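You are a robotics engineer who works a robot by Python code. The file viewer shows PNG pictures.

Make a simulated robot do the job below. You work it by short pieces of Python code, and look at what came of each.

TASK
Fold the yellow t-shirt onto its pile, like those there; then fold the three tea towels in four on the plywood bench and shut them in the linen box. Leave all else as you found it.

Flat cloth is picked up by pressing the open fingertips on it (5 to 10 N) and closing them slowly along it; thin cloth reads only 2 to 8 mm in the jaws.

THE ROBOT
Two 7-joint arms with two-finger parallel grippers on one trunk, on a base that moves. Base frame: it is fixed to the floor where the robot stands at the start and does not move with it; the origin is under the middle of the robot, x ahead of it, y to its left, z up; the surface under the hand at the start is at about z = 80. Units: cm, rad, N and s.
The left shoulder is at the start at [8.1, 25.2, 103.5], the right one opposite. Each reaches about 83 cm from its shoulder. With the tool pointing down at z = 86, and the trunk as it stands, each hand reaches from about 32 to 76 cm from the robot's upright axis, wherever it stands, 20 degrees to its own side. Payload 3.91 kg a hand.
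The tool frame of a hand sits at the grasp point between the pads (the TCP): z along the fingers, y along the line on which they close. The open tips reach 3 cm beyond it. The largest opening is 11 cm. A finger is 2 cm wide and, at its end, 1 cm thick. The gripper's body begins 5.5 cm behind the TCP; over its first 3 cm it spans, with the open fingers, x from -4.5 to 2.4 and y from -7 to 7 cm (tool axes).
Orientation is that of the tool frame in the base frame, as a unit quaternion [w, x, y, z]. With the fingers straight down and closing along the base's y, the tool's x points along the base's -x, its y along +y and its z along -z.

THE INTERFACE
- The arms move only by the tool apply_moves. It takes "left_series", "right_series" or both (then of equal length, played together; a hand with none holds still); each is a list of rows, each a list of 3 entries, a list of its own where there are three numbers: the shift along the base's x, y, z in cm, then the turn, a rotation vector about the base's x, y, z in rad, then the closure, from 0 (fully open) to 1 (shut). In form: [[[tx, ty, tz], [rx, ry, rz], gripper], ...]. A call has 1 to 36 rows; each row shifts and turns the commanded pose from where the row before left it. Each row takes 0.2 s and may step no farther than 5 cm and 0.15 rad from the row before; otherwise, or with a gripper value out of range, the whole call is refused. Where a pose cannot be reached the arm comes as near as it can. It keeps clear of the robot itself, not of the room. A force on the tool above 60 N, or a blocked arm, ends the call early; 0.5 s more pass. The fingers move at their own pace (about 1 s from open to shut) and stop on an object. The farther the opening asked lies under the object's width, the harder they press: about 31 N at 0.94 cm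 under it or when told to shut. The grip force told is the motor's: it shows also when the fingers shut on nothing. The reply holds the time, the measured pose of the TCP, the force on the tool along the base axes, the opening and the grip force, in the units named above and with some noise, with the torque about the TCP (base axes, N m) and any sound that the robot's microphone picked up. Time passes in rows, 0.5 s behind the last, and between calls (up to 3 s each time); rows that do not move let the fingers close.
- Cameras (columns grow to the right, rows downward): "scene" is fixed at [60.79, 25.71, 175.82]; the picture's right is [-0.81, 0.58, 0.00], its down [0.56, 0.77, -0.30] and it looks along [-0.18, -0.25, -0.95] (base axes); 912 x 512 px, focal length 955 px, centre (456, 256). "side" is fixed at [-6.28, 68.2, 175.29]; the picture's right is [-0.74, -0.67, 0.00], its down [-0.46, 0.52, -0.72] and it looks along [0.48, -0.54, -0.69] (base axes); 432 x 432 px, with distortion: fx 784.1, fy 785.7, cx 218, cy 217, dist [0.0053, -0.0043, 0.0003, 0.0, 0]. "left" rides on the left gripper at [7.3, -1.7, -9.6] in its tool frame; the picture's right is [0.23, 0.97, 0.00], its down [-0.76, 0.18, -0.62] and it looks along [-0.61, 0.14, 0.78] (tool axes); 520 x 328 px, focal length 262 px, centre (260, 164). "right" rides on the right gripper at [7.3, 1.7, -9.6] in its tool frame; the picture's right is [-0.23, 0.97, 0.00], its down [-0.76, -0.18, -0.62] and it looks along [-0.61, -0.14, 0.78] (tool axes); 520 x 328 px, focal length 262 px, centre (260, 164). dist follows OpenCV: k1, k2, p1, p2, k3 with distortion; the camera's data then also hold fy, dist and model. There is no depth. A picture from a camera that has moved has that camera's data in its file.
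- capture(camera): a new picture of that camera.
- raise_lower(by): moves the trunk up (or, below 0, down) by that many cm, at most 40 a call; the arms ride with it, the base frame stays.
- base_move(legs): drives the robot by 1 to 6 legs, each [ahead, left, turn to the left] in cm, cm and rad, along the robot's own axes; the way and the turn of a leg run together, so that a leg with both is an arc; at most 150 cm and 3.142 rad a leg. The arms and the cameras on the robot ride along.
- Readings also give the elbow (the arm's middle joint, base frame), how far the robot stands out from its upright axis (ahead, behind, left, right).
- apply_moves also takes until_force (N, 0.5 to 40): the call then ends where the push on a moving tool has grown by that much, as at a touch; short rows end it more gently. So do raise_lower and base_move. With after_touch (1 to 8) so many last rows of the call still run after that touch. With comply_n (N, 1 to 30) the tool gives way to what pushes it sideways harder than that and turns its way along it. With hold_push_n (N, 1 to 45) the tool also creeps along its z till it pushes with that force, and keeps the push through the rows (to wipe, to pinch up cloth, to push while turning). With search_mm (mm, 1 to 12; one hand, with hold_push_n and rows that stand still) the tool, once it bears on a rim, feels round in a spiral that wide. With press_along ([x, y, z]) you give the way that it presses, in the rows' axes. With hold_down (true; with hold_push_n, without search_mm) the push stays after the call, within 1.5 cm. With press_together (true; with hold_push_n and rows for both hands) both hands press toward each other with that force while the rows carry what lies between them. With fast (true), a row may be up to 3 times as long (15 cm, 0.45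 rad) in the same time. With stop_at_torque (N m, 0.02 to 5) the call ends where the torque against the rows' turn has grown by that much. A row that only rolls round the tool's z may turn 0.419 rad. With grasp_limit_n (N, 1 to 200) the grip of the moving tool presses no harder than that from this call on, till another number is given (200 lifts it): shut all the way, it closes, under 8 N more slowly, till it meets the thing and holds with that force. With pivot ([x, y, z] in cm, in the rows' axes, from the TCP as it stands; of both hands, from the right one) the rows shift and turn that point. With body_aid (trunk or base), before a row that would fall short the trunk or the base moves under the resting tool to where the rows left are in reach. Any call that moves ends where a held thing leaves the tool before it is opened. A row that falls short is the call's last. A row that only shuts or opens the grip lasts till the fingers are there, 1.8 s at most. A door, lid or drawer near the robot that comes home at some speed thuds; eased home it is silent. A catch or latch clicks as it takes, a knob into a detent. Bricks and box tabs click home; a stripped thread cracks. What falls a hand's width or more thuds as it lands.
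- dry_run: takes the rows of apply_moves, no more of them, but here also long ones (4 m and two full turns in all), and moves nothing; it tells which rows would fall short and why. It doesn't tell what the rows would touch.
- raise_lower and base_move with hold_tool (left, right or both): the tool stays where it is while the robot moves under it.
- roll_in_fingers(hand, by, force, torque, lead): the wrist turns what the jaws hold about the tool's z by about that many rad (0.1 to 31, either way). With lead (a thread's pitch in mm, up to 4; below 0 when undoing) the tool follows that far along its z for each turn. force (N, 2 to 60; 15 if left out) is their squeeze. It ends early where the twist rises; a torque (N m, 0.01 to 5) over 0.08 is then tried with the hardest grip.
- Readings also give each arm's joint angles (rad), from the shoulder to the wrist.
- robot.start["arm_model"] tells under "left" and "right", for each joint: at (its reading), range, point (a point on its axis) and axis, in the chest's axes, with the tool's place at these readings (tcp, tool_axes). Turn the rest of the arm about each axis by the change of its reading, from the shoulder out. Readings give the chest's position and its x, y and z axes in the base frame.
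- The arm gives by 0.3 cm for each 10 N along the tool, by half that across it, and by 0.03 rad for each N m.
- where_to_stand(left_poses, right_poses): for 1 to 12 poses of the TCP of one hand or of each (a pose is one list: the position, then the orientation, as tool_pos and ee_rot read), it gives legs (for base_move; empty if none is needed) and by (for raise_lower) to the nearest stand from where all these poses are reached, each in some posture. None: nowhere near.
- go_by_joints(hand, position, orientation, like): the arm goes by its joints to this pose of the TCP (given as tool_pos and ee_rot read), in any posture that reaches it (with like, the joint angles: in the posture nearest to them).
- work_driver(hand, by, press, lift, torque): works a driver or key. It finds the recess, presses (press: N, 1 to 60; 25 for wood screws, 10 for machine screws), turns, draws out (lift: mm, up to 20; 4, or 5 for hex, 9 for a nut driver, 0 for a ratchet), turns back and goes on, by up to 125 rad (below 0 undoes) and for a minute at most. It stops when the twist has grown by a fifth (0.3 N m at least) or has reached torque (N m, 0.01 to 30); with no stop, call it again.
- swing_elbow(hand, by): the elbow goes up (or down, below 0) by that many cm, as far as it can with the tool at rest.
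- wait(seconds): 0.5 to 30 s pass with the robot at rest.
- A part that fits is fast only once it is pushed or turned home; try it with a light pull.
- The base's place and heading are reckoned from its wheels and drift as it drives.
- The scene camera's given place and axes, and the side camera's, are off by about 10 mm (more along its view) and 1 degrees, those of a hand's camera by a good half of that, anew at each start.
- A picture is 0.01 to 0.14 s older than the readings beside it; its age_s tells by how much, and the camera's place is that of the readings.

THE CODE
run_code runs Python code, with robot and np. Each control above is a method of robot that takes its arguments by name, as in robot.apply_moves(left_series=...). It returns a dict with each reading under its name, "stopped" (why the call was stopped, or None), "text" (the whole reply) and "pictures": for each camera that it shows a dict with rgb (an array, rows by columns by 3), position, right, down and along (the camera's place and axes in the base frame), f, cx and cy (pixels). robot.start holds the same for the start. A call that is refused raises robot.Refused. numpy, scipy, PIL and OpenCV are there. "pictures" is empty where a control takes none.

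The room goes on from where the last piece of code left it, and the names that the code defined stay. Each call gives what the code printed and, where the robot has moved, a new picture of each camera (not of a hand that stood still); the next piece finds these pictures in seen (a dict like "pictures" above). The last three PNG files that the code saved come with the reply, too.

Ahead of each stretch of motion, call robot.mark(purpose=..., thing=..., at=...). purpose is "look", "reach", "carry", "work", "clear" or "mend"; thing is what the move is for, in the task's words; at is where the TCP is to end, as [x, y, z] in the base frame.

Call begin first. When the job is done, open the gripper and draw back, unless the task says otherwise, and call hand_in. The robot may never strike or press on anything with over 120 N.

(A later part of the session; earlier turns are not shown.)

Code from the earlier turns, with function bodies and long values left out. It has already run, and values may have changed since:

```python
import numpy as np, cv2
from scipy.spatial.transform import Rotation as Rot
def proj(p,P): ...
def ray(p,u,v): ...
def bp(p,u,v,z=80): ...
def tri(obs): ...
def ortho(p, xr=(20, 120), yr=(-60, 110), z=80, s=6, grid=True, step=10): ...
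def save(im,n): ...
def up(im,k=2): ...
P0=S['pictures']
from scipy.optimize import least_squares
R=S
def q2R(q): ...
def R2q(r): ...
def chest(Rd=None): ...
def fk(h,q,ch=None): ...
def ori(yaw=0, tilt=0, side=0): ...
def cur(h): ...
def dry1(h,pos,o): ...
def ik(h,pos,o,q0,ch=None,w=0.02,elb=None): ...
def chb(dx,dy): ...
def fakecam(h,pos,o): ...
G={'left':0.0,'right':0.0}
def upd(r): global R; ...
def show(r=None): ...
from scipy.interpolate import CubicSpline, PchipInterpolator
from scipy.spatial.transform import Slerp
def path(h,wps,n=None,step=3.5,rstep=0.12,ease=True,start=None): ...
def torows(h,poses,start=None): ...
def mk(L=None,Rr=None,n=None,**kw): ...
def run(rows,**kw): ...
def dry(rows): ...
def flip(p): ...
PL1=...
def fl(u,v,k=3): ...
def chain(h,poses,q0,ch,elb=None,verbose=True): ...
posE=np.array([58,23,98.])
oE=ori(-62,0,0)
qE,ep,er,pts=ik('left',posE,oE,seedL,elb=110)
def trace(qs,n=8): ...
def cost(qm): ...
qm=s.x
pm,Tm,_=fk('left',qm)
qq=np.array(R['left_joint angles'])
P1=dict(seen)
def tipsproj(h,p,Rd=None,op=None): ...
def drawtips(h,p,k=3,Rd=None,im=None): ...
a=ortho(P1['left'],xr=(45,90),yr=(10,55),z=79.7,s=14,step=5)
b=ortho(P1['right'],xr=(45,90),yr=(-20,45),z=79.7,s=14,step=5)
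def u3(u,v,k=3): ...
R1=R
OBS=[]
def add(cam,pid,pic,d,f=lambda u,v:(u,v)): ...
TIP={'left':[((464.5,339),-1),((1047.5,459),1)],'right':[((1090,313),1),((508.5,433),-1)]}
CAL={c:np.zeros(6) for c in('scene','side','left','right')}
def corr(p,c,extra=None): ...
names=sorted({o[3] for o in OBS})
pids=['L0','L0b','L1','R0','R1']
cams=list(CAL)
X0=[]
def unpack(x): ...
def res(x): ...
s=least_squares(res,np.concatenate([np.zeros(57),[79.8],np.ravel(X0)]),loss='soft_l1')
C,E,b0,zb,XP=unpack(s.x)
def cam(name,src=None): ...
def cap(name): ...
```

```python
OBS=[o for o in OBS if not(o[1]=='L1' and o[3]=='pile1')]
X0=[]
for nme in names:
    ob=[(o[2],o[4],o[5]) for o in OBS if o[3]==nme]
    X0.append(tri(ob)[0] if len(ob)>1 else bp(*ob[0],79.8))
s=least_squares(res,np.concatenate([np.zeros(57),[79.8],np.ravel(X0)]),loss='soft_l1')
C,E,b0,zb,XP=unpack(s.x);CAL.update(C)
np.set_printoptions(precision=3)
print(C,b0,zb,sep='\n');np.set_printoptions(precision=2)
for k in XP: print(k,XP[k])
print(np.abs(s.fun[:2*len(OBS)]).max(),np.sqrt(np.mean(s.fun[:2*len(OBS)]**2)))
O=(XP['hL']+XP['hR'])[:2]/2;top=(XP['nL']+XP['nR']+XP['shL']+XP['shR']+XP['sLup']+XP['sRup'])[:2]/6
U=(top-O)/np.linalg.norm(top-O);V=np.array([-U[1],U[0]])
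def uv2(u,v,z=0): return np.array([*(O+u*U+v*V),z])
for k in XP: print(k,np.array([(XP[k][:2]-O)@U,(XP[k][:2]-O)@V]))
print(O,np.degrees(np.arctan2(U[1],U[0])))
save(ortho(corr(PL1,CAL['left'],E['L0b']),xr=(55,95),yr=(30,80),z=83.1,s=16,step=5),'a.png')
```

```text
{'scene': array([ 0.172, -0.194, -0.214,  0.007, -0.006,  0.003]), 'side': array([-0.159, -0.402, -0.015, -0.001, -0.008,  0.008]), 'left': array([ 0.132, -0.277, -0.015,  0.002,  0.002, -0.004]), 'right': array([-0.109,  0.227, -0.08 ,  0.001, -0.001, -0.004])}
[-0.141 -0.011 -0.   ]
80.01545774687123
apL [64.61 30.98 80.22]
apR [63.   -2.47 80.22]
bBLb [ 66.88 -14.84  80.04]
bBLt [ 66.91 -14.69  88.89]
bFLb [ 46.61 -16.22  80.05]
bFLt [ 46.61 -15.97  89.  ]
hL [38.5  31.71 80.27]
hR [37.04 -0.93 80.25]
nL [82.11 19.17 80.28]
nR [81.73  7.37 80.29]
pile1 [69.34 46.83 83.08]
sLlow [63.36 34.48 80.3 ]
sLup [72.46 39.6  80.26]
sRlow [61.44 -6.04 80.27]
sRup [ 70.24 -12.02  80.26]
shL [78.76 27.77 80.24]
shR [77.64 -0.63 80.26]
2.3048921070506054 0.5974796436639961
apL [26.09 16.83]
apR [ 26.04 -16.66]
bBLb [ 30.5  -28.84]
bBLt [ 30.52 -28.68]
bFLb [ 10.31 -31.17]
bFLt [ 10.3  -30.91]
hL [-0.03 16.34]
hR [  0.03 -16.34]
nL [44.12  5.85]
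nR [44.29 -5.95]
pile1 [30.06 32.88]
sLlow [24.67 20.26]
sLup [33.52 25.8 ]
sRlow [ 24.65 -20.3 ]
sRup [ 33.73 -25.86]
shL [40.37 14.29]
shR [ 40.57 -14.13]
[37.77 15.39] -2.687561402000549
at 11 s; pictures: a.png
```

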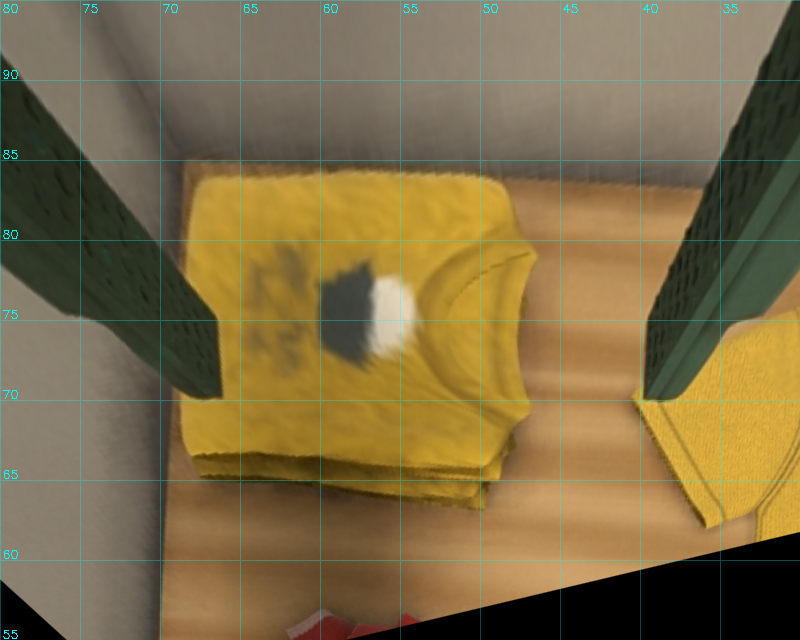

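```python
RD=q2R([0,0,1,0])
def ori2(yaw,lean=0,roll=0):
    # lean about closing axis (tips toward camera side >0); roll about tool x
    return Rot.from_euler('z',yaw,degrees=True)*RD*Rot.from_euler('y',lean,degrees=True)*Rot.from_euler('x',roll,degrees=True)
def tcp(tip,o): return np.array(tip,float)-3*o.as_matrix()[:,2]
def tip(h,Rd=None):
    Rd=Rd or R; return np.array(Rd[h+'_tool_pos'])+3*q2R(Rd[h+'_ee_rot']).as_matrix()[:,2]
def gc(op): return 1-op/11
def drylong(**hands):
    rows={h+'_series':torows(h,[(tcp(t,o),o,G[h]) for t,o in w]) for h,w in hands.items()}
    print(robot.dry_run(**rows)['text'])
def arc(p0,p1,o0,o1,hgt,n,pw=1.0):
    sl=Slerp([0,1],Rot.concatenate([o0,o1]));out=[]
    for i in range(1,n+1):
        th=np.pi*i/n;s=(1-np.cos(th))/2
        p=np.array(p0)*(1-s)+np.array(p1)*s+np.array([0,0,hgt*np.sin(th)**pw]);out.append((p,sl(i/n)))
    return out
vf=9.3;ang=-2.7
B0=uv2(30.6,22.9,80.4);B1=uv2(30.6,2*vf-22.9,81.6);oB0=ori2(-60.6,-12);oB1=ori2(-122,40)
A0=uv2(3.0,15.5,80.3);A1=uv2(4.0,2*vf-15.5,81.6);oA0=ori2(-92.7,0);oA1=ori2(-92.7,45)
drylong(left=[(B0+[0,0,3],oB0),(B0,oB0)]+arc(B0,B1,oB0,oB1,10,6),right=[(A0+[0,0,3],oA0),(A0,oA0)]+arc(A0,A1,oA0,oA1,4.5,6))
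```

```text
left hand would fall short: row 7, 8 (row 7: the arm would meet the robot's body; short by 0.8 cm and 0.035 rad; no clear posture reaches the last pose from here; it does with the base 10.0 cm ahead and 0.0 to the left and the trunk moved by 15.0; it does with the tool turned by [-0.436, 0.279, 0.0] rad about the base axes; with body_aid the robot looks for a place from which the rows are in reach)
right hand would fall short: row 1 (row 1: the arm would meet the robot's body; short by 2.7 cm and 0.14 rad; another posture of the arm reaches the last pose; with body_aid the robot looks for a place from which the rows are in reach)
at 11 s; pictures: scene, side
```

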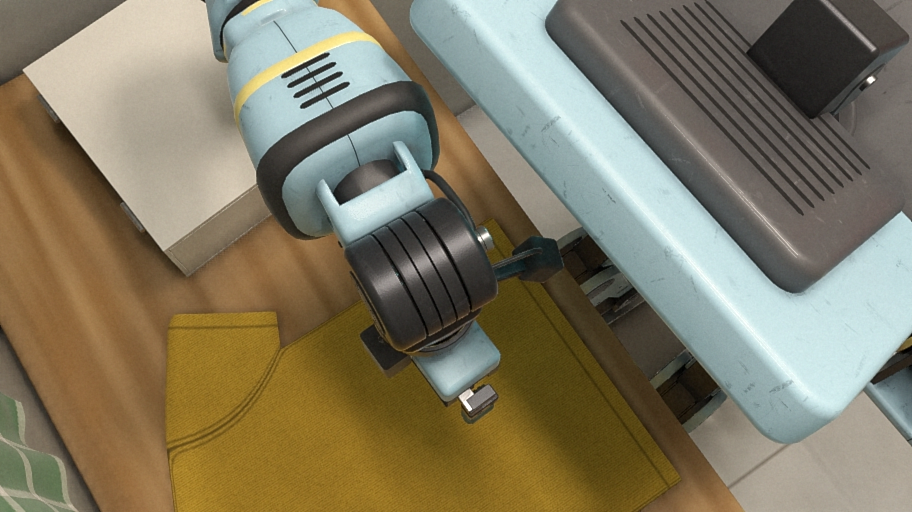

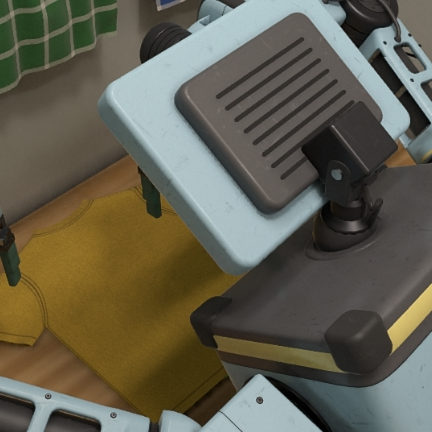

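```python
for lA,lB,yB in[(8,30,-122),(12,25,-122),(5,35,-135),(15,30,-110)]:
    oB1=ori2(yB,lB);oA0=ori2(-92.7,lA)
    print(lA,lB,yB)
    drylong(left=[(B0+[0,0,3],oB0),(B0+[0,0,3],oB0),(B0,oB0)]+arc(B0,B1,oB0,oB1,10,6),right=[([46,20,87],ori2(-50,lA)),(A0+[0,0,3],oA0),(A0,oA0)]+arc(A0,A1,oA0,oA1,4.5,6))
```

```text
8 30 -122
every row is in reach
12 25 -122
every row is in reach
5 35 -135
every row is in reach
15 30 -110
left hand would fall short: row 9 (row 9: the arm would meet the robot's body; short by 2.8 cm and 0.087 rad; no clear posture reaches the last pose from here; it does with the base 0.0 cm ahead and -10.0 to the left; it does with the tool turned by [-0.07, -0.209, -0.14] rad about the base axes; with body_aid the robot looks for a place from which the rows are in reach)
at 11 s; pictures: scene, side
```

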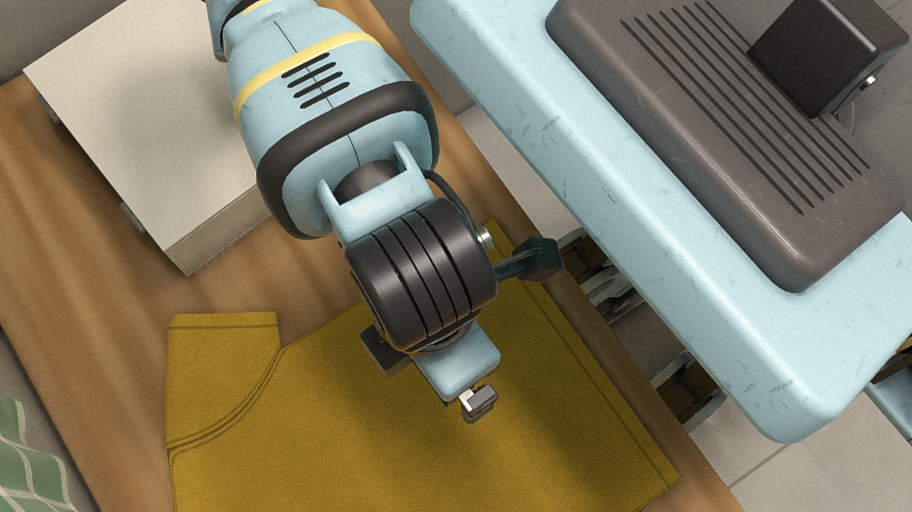

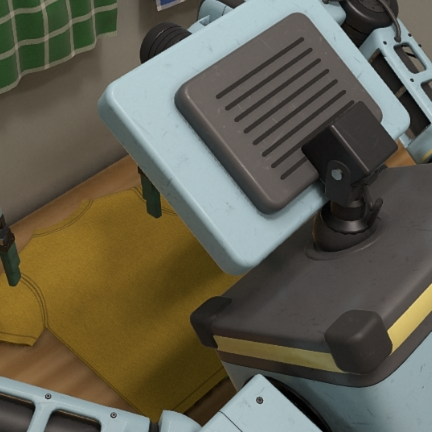

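```python
oA0=ori2(-92.7,3);oB0=ori2(-60.6,-8);oB1=ori2(-130,35)
rows=mk(L=[(tcp(B0+[0,0,1.5],oB0),oB0,gc(3.2))],Rr=[(tcp([46,21,88],ori2(-50,3)),ori2(-50,3),gc(6)),(tcp(A0+[0,0,1.5],oA0),oA0,gc(3.2))],rstep=0.135)
if dry(rows):
    robot.mark(purpose='reach',thing="the yellow t-shirt's left sleeve and hem corner",at=[float(v) for v in tcp(B0,oB0)])
    show(run(rows))
def hands(k=2,name='h.png'):
    ims=[]
    for h in('left','right'):
        p=cap(h);globals()['c'+h[0].upper()]=p;ims.append(up(flip(p),k))
    save(np.vstack(ims),name)
hands()
a=ortho(cL,xr=(55,85),yr=(15,45),z=80.3,s=20,step=5);b=ortho(cR,xr=(28,58),yr=(10,40),z=80.3,s=20,step=5)
save(np.hstack([a,b]),'c.png');print(tip('left'),tip('right'))
```

```text
14 rows: every row is in reach
t 15.9 stopped: None base [10.47, 13.57, 0.004] out [65.0, 32.0, 53.0, 32.0] chest [16.64, 13.96, 104.65]
  left [69.17, 37.14, 84.87] z [ 0.07 -0.12 -0.99] y [0.87 0.49 0.  ] open 3.22 gf 0.1 F [0.1, 0.0, -0.1] elb [44.61, 59.7, 104.19] q [ 2.19  0.75 -1.61  1.57  1.62 -1.41 -0.25]
  right [41.5, 30.58, 84.86] z [ 0.    0.05 -1.  ] y [ 1.   -0.05 -0.  ] open 3.22 gf 0.0 F [-0.2, 0.1, -0.4] elb [49.8, -0.09, 102.89] q [ 2.14 -0.25 -1.55  1.69 -1.61  1.55  0.42]
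  >> left joints allow a turn about the tool's z of: [2.618, -3.142] | right joints allow a turn about the tool's z of: [2.618, -3.316]
[69.38 36.78 81.9 ] [41.5  30.73 81.86]
at 16 s; pictures: scene, right, left, side, h.png, c.png
```

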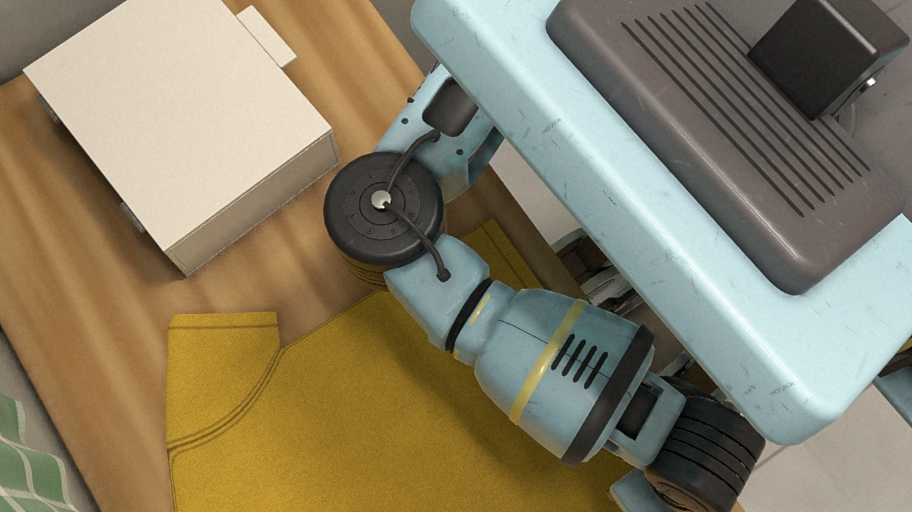

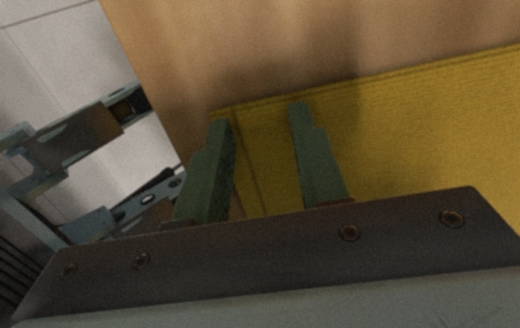

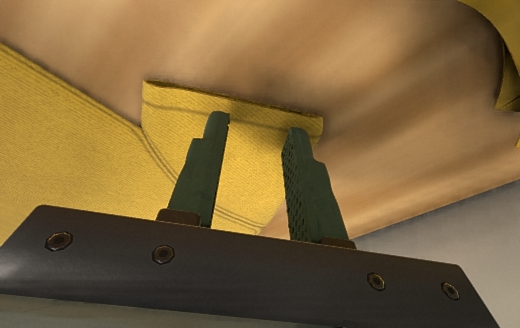

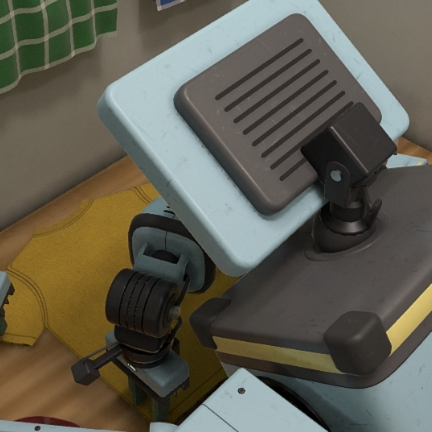

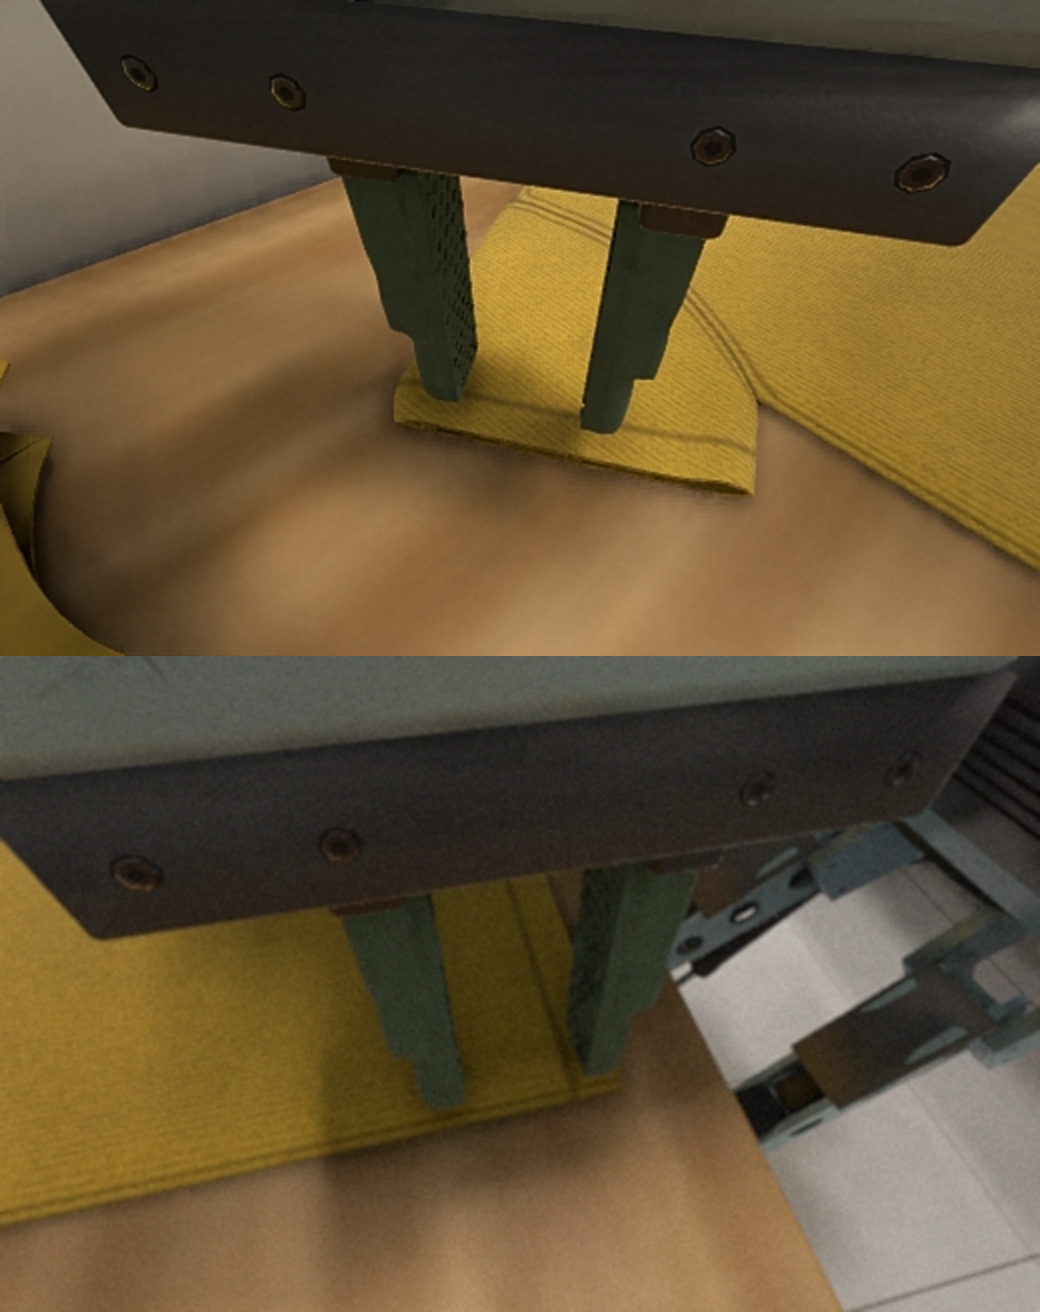

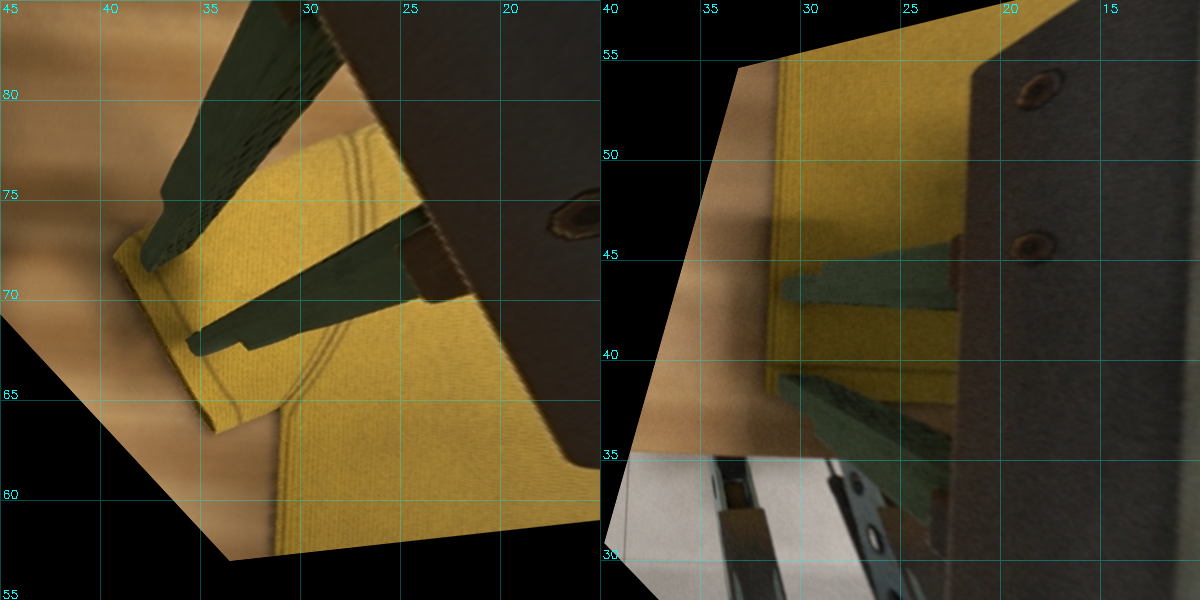

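```python
def pinch(hs,force=7,shift=None,pre=None,nclose=7,nwait=4,along=(0,0,-1),end=1.0):
    rows={}
    for h in hs:
        g0=G[h];s=np.array((shift or {}).get(h,[0,0,0]),float)/nclose;p=np.array((pre or {}).get(h,[0,0,0]),float)/2
        rr=[[list(map(float,p)),[0,0,0],g0] for _ in range(2)]+[[[0,0,0],[0,0,0],g0] for _ in range(nwait)]
        rr+=[[list(map(float,s)),[0,0,0],float(g0+(end-g0)*(i+1)/nclose)] for i in range(nclose)]+[[[0,0,0],[0,0,0],end]]
        rows[h+'_series']=rr
    return run(rows,hold_push_n=force,press_along=list(along))
robot.mark(purpose='reach',thing="the yellow t-shirt's left sleeve and hem corner",at=[float(v) for v in tcp(B0,oB0)])
show(pinch(['left','right'],pre={'left':[0.15,-0.3,-0.9],'right':[0,0,-1.0]},shift={'right':[0.9,-0.04,0]}))
hands();print(tip('left'),tip('right'))
```

```text
t 18.8 stopped: None base [10.47, 13.56, 0.004] out [65.0, 32.0, 52.0, 32.0] chest [16.55, 13.93, 104.67]
  left [69.35, 36.8, 82.99] z [ 0.07 -0.12 -0.99] y [0.87 0.49 0.  ] open 0.43 gf 5.8 F [0.6, -0.1, 7.2] elb [44.89, 59.4, 103.21] q [ 2.15  0.74 -1.61  1.55  1.6  -1.39 -0.25]
  right [42.24, 30.52, 83.47] z [-0.    0.06 -1.  ] y [ 1.   -0.05 -0.  ] open 0.31 gf 30.6 F [-1.8, 0.6, 6.8] elb [49.91, -0.5, 102.08] q [ 2.12 -0.24 -1.57  1.68 -1.63  1.53  0.4 ]
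  >> left joints allow a turn about the tool's z of: [2.618, -3.142] | right joints allow a turn about the tool's z of: [2.618, -3.316]
[69.56 36.44 80.02] [42.24 30.69 80.47]
at 19 s; pictures: scene, right, left, side, h.png
```

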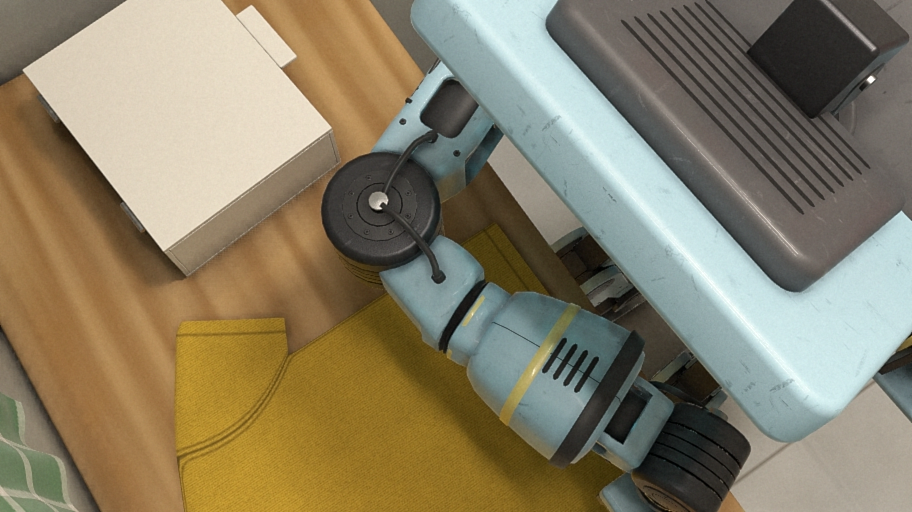

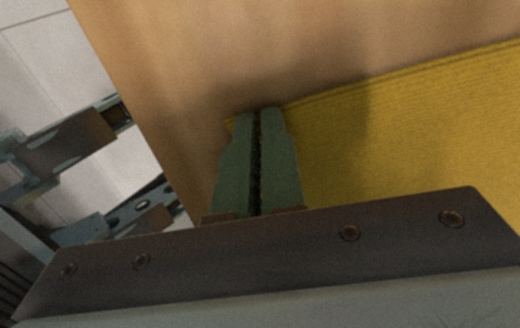

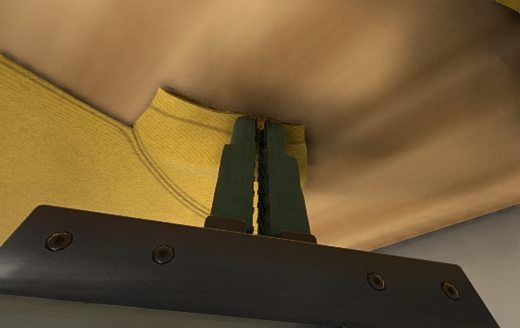

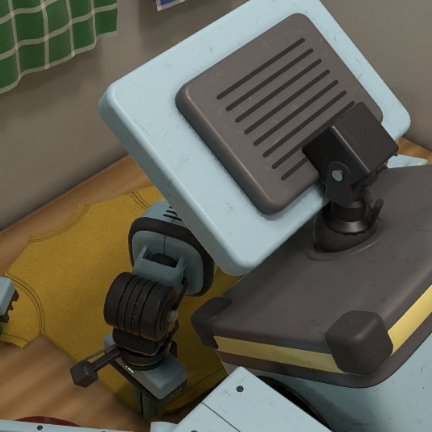

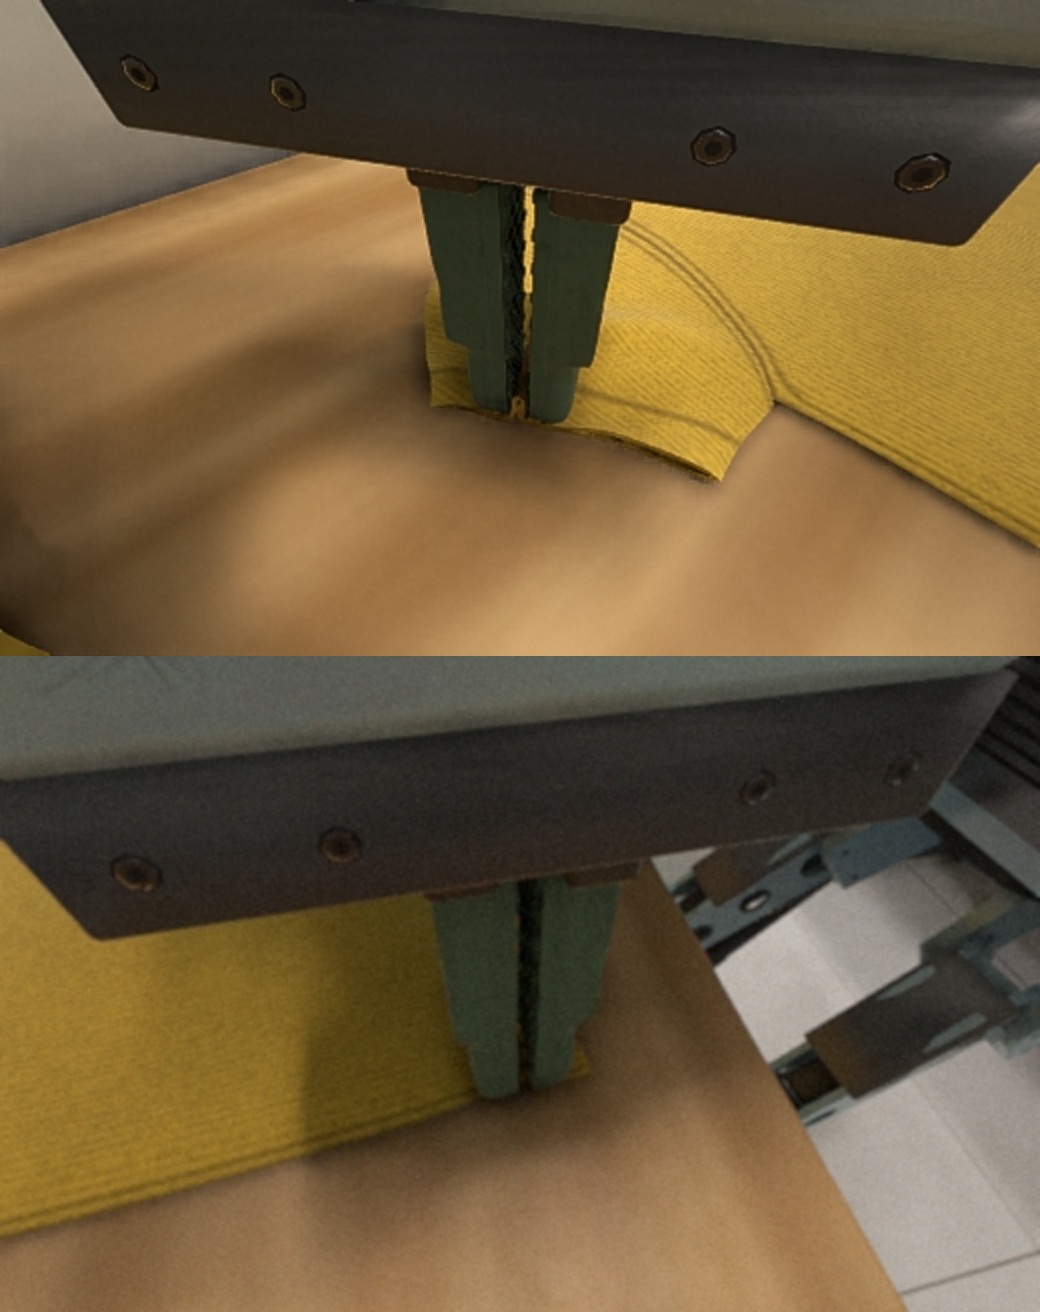

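```python
sc=cam('scene')
def touv(p): p=np.asarray(p)[:2]-O; return np.array([p@U,p@V])
for k,(u,v) in dict(hR=(497,224),sRlow=(285,318),sRup=(181,321),apR=(290,355),shR=(177,455)).items(): print(k,touv(bp(sc,u,v,80.3))-touv(XP[k]))
print(touv(tip('left')),touv(tip('right')))
def tiprows(**hands):
    return {h+'_series':torows(h,[(tcp(w[0],w[1]),w[1],w[2] if len(w)>2 else G[h]) for w in ws]) for h,ws in hands.items()}
tB,tA=tip('left'),tip('right');uB,uA=touv(tB),touv(tA)
B1=uv2(uB[0]-0.4,2*(9.3+0.9)-uB[1],81.5);A1=uv2(uA[0],2*(9.3+0.4)-uA[1],81.5)
arcL=arc(tB+[0,0,0.3],B1,cur('left')[1],oB1,8.5,18);arcR=arc(tA+[0,0,0.2],A1,cur('right')[1],oA1,3.8,18)
rows=tiprows(left=arcL[:10],right=arcR[:10])
if dry(tiprows(left=arcL,right=arcR)):
    robot.mark(purpose='work',thing='fold the left side of the yellow t-shirt in',at=[float(v) for v in tcp(B1,oB1)])
    show(run(rows));hands()
```

```text
hR [0.07 0.62]
sRlow [-0.47  1.13]
sRup [-0.38  1.08]
apR [-0.33  1.16]
shR [-0.46  1.22]
[30.77 22.51] [ 3.75 15.49]
18 rows: every row is in reach
t 21.6 stopped: None base [10.47, 13.56, 0.004] out [63.0, 32.0, 37.0, 36.0] chest [16.62, 13.97, 104.71]
  left [68.1, 21.39, 91.91] z [ 0.16  0.26 -0.95] y [ 0.98 -0.16  0.12] open 0.4 gf 4.9 F [0.0, -0.5, -0.7] elb [50.71, 43.81, 110.31] q [ 2.38  0.23 -1.68  1.42  1.54 -1.72 -0.55]
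  right [42.03, 22.58, 87.3] z [ 0.02  0.44 -0.9 ] y [ 1.   -0.05 -0.  ] open 0.31 gf 30.9 F [-0.2, 0.3, 0.0] elb [51.32, -14.79, 99.98] q [ 2.04  0.2  -1.45  2.2  -1.82  1.31  0.48]
  >> left joints allow a turn about the tool's z of: [2.443, -3.491] | right joints allow a turn about the tool's z of: [2.793, -3.491]
at 22 s; pictures: scene, right, left, side, h.png
```

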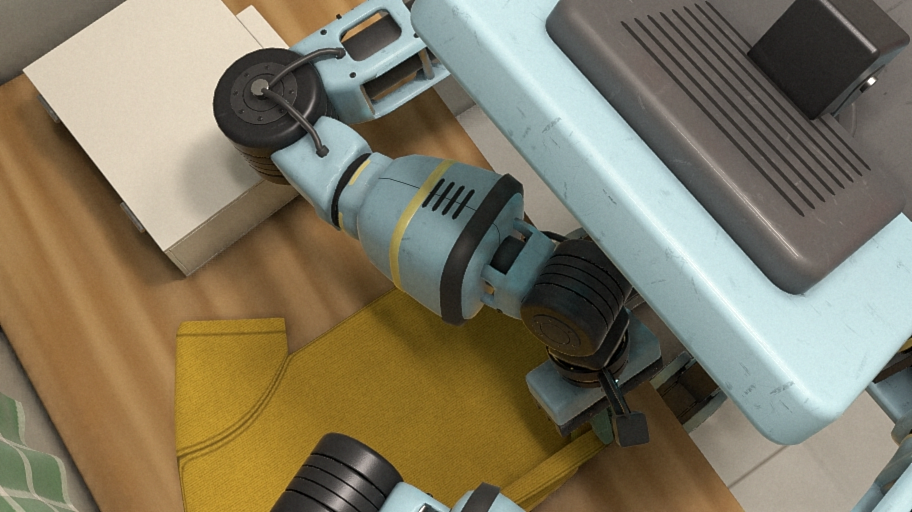

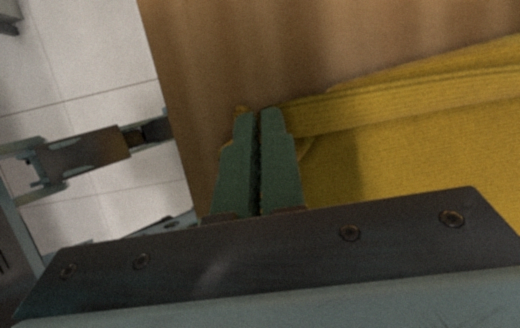

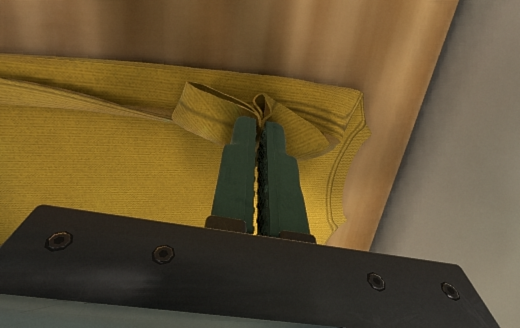

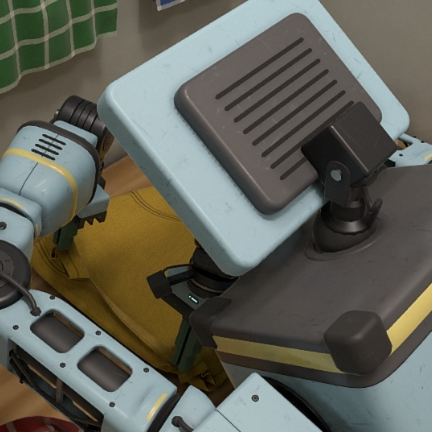

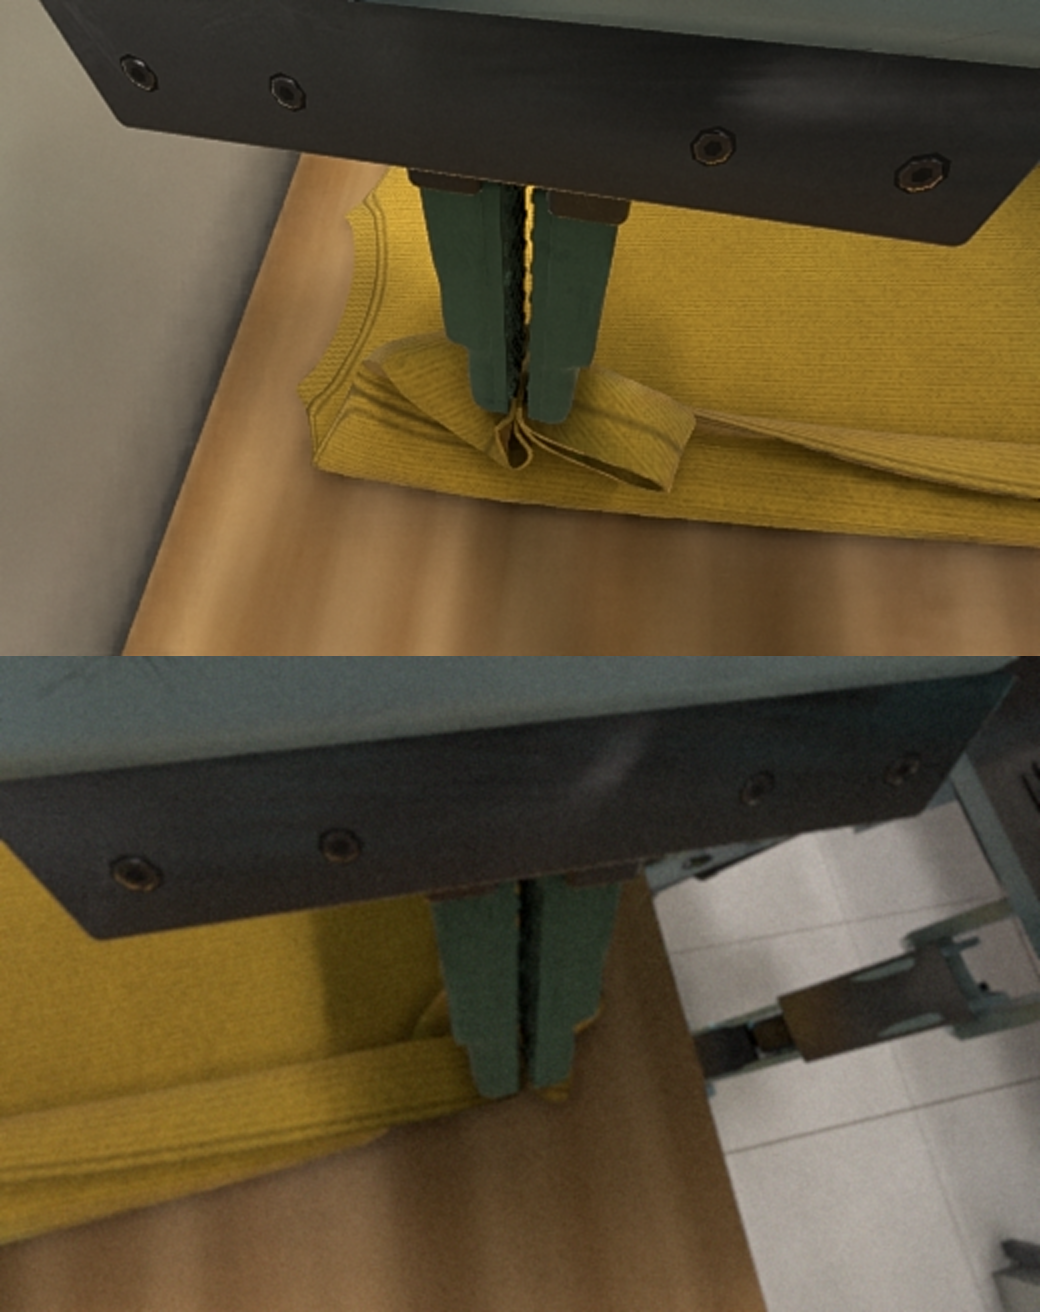

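```python
def ortho_uv(p,ur=(-5,50),vr=(-28,28),z=80.3,s=14,step=5):
    q=dict(p);Rz=np.array([[U[0],U[1],0],[V[0],V[1],0],[0,0,1]])
    q.update(position=Rz@(np.array(p['position'])-[O[0],O[1],0]),right=Rz@p['right'],down=Rz@p['down'],along=Rz@p['along'])
    return ortho(q,xr=ur,yr=vr,z=z,s=s,step=step)
save(np.hstack([ortho_uv(cL,vr=(-10,25),z=80.8),ortho_uv(cR,vr=(-10,25),z=80.8),ortho_uv(cam('scene'),vr=(-28,20),z=80.5)]),'c.png')
save(up(seen['side']['rgb'][150:,:280],4),'a.png')
print(touv(tip('left')),touv(tip('right')),tip('left')[2],tip('right')[2])
```

```text
[30.46  8.2 ] [3.91 8.7 ] 89.04837333786907 84.60694825664321
at 22 s; pictures: c.png, a.png
```

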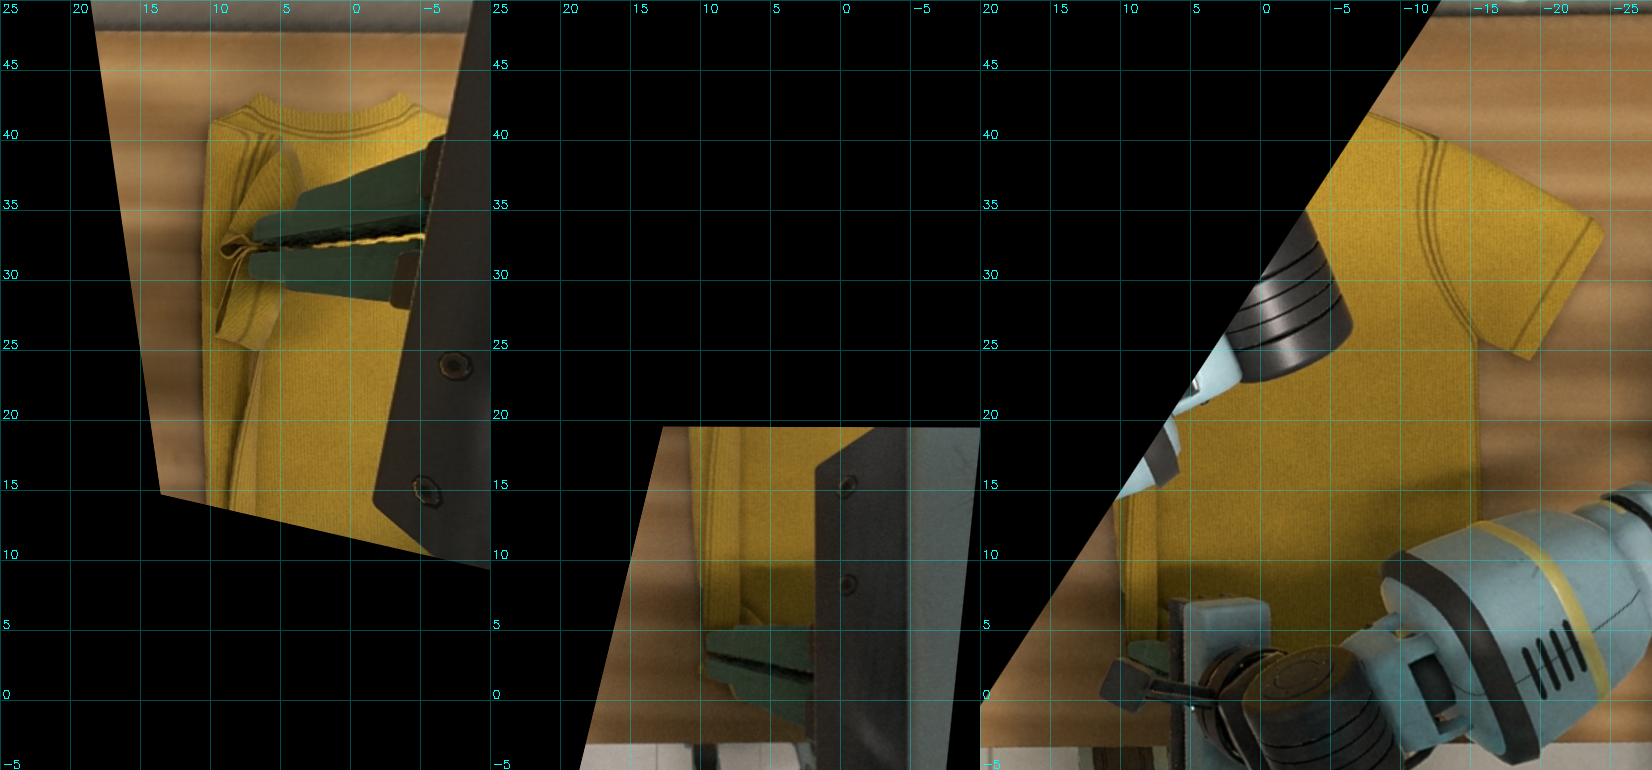

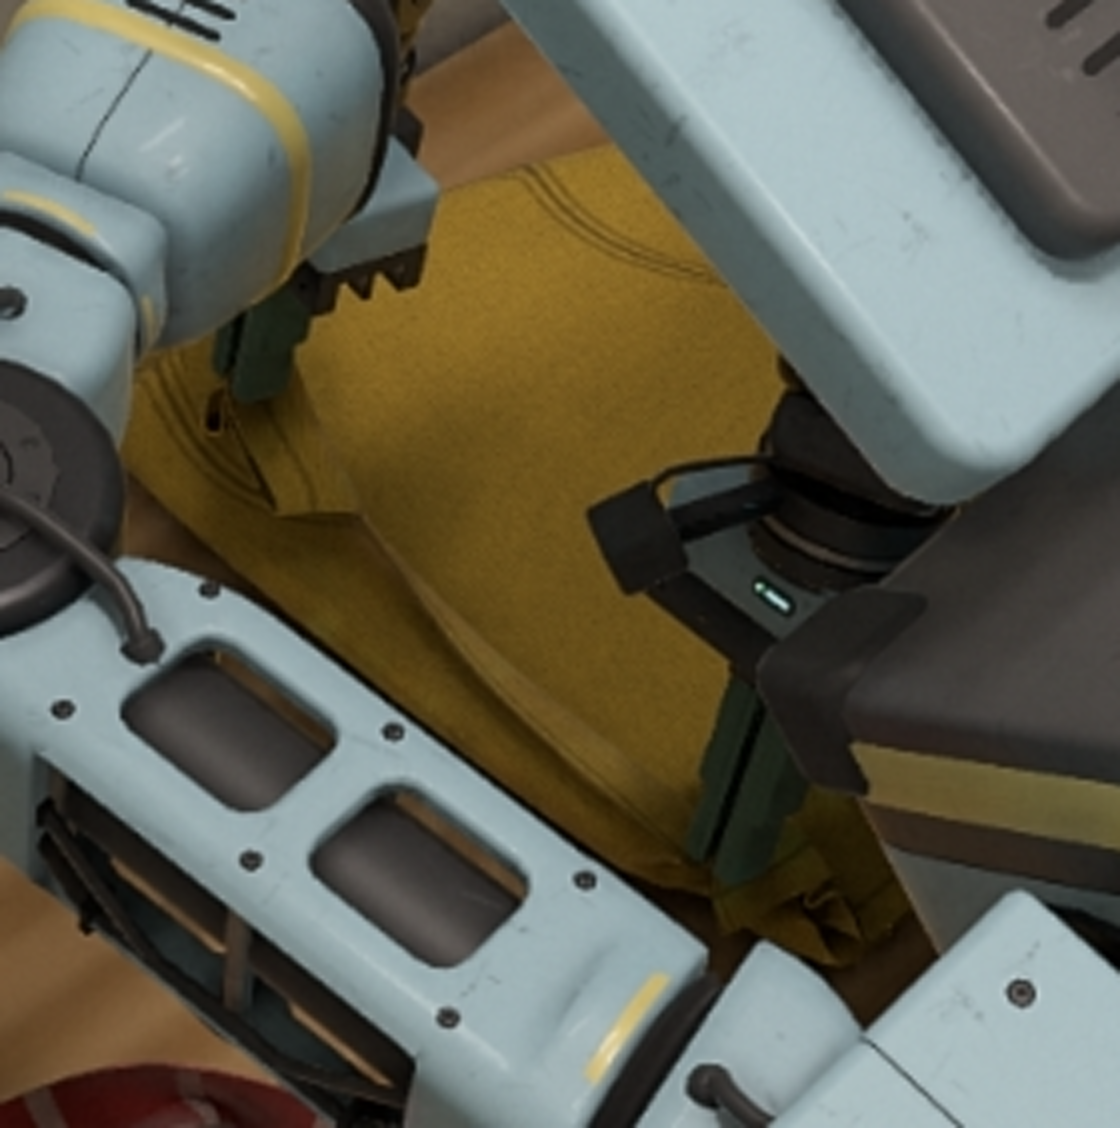

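```python
oA1=ori2(-92.7,57);oB1=ori2(-130,36)
def seg(h,pts,o1,n):
    t0=tip(h);o0=cur(h)[1];Pp=np.array([t0]+[np.array(p,float) for p in pts]);d=np.concatenate([[0],np.cumsum(np.linalg.norm(np.diff(Pp,axis=0),axis=1)+1e-4)])
    s=np.arange(1,n+1)/n;se=s-0.2*np.sin(2*np.pi*s)/(2*np.pi)*2
    pp=PchipInterpolator(d,Pp)(np.clip(se*d[-1],0,d[-1]));sl=Slerp([0,1],Rot.concatenate([o0,o1]))
    return [(pp[i],sl(s[i])) for i in range(n)]
rows=tiprows(left=seg('left',[uv2(30.3,3,87.5),uv2(30.2,-0.8,84.3),uv2(30.2,-2.2,81.8)],oB1,9),right=seg('right',[uv2(3.6,6.3,84.2),uv2(3.3,4.4,83.0),uv2(3.2,3.7,81.9)],oA1,9))
if dry(rows):
    show(run(rows));hands()
    save(np.hstack([ortho_uv(cL,vr=(-10,25),z=80.8),ortho_uv(cR,vr=(-10,25),z=80.8)]),'c.png')
```

```text
9 rows: every row is in reach
t 25.9 stopped: stopped in row 8 (right hand): the arm was blocked (forearm on something outside); the commanded pose is now the measured one base [10.09, 13.78, 0.004] out [61.0, 32.0, 31.0, 47.0] chest [16.64, 13.93, 104.81]
  left [67.22, 12.54, 87.61] z [ 0.29  0.41 -0.87] y [ 0.87 -0.49  0.05] open 0.4 gf 4.5 F [-0.2, 0.2, -0.1] elb [50.91, 33.3, 108.31] q [ 2.32 -0.09 -1.78  1.25  1.39 -1.75 -0.78]
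  right [41.89, 17.51, 86.02] z [ 0.06  0.74 -0.66] y [ 1.   -0.05  0.04] open 0.31 gf 31.3 F [0.0, 0.3, -0.7] elb [46.68, -26.71, 95.11] q [ 1.85  0.57 -1.5   2.46 -2.16  0.93  0.42]
  >> left joints allow a turn about the tool's z of: [2.094, -3.84] | right joints allow a turn about the tool's z of: [3.491, -4.538] | the right forearm leant on something, up to 114 N | hardest press of base, trunk or arm so far: 97 N | stops so far: 1 | stopped in row 8 (right hand): the arm was blocked (forearm on something outside); the commanded pose is now the measured one
at 26 s; hardest press of base, trunk or arm so far: 97 N; pictures: scene, right, left, side, h.png, c.png
```

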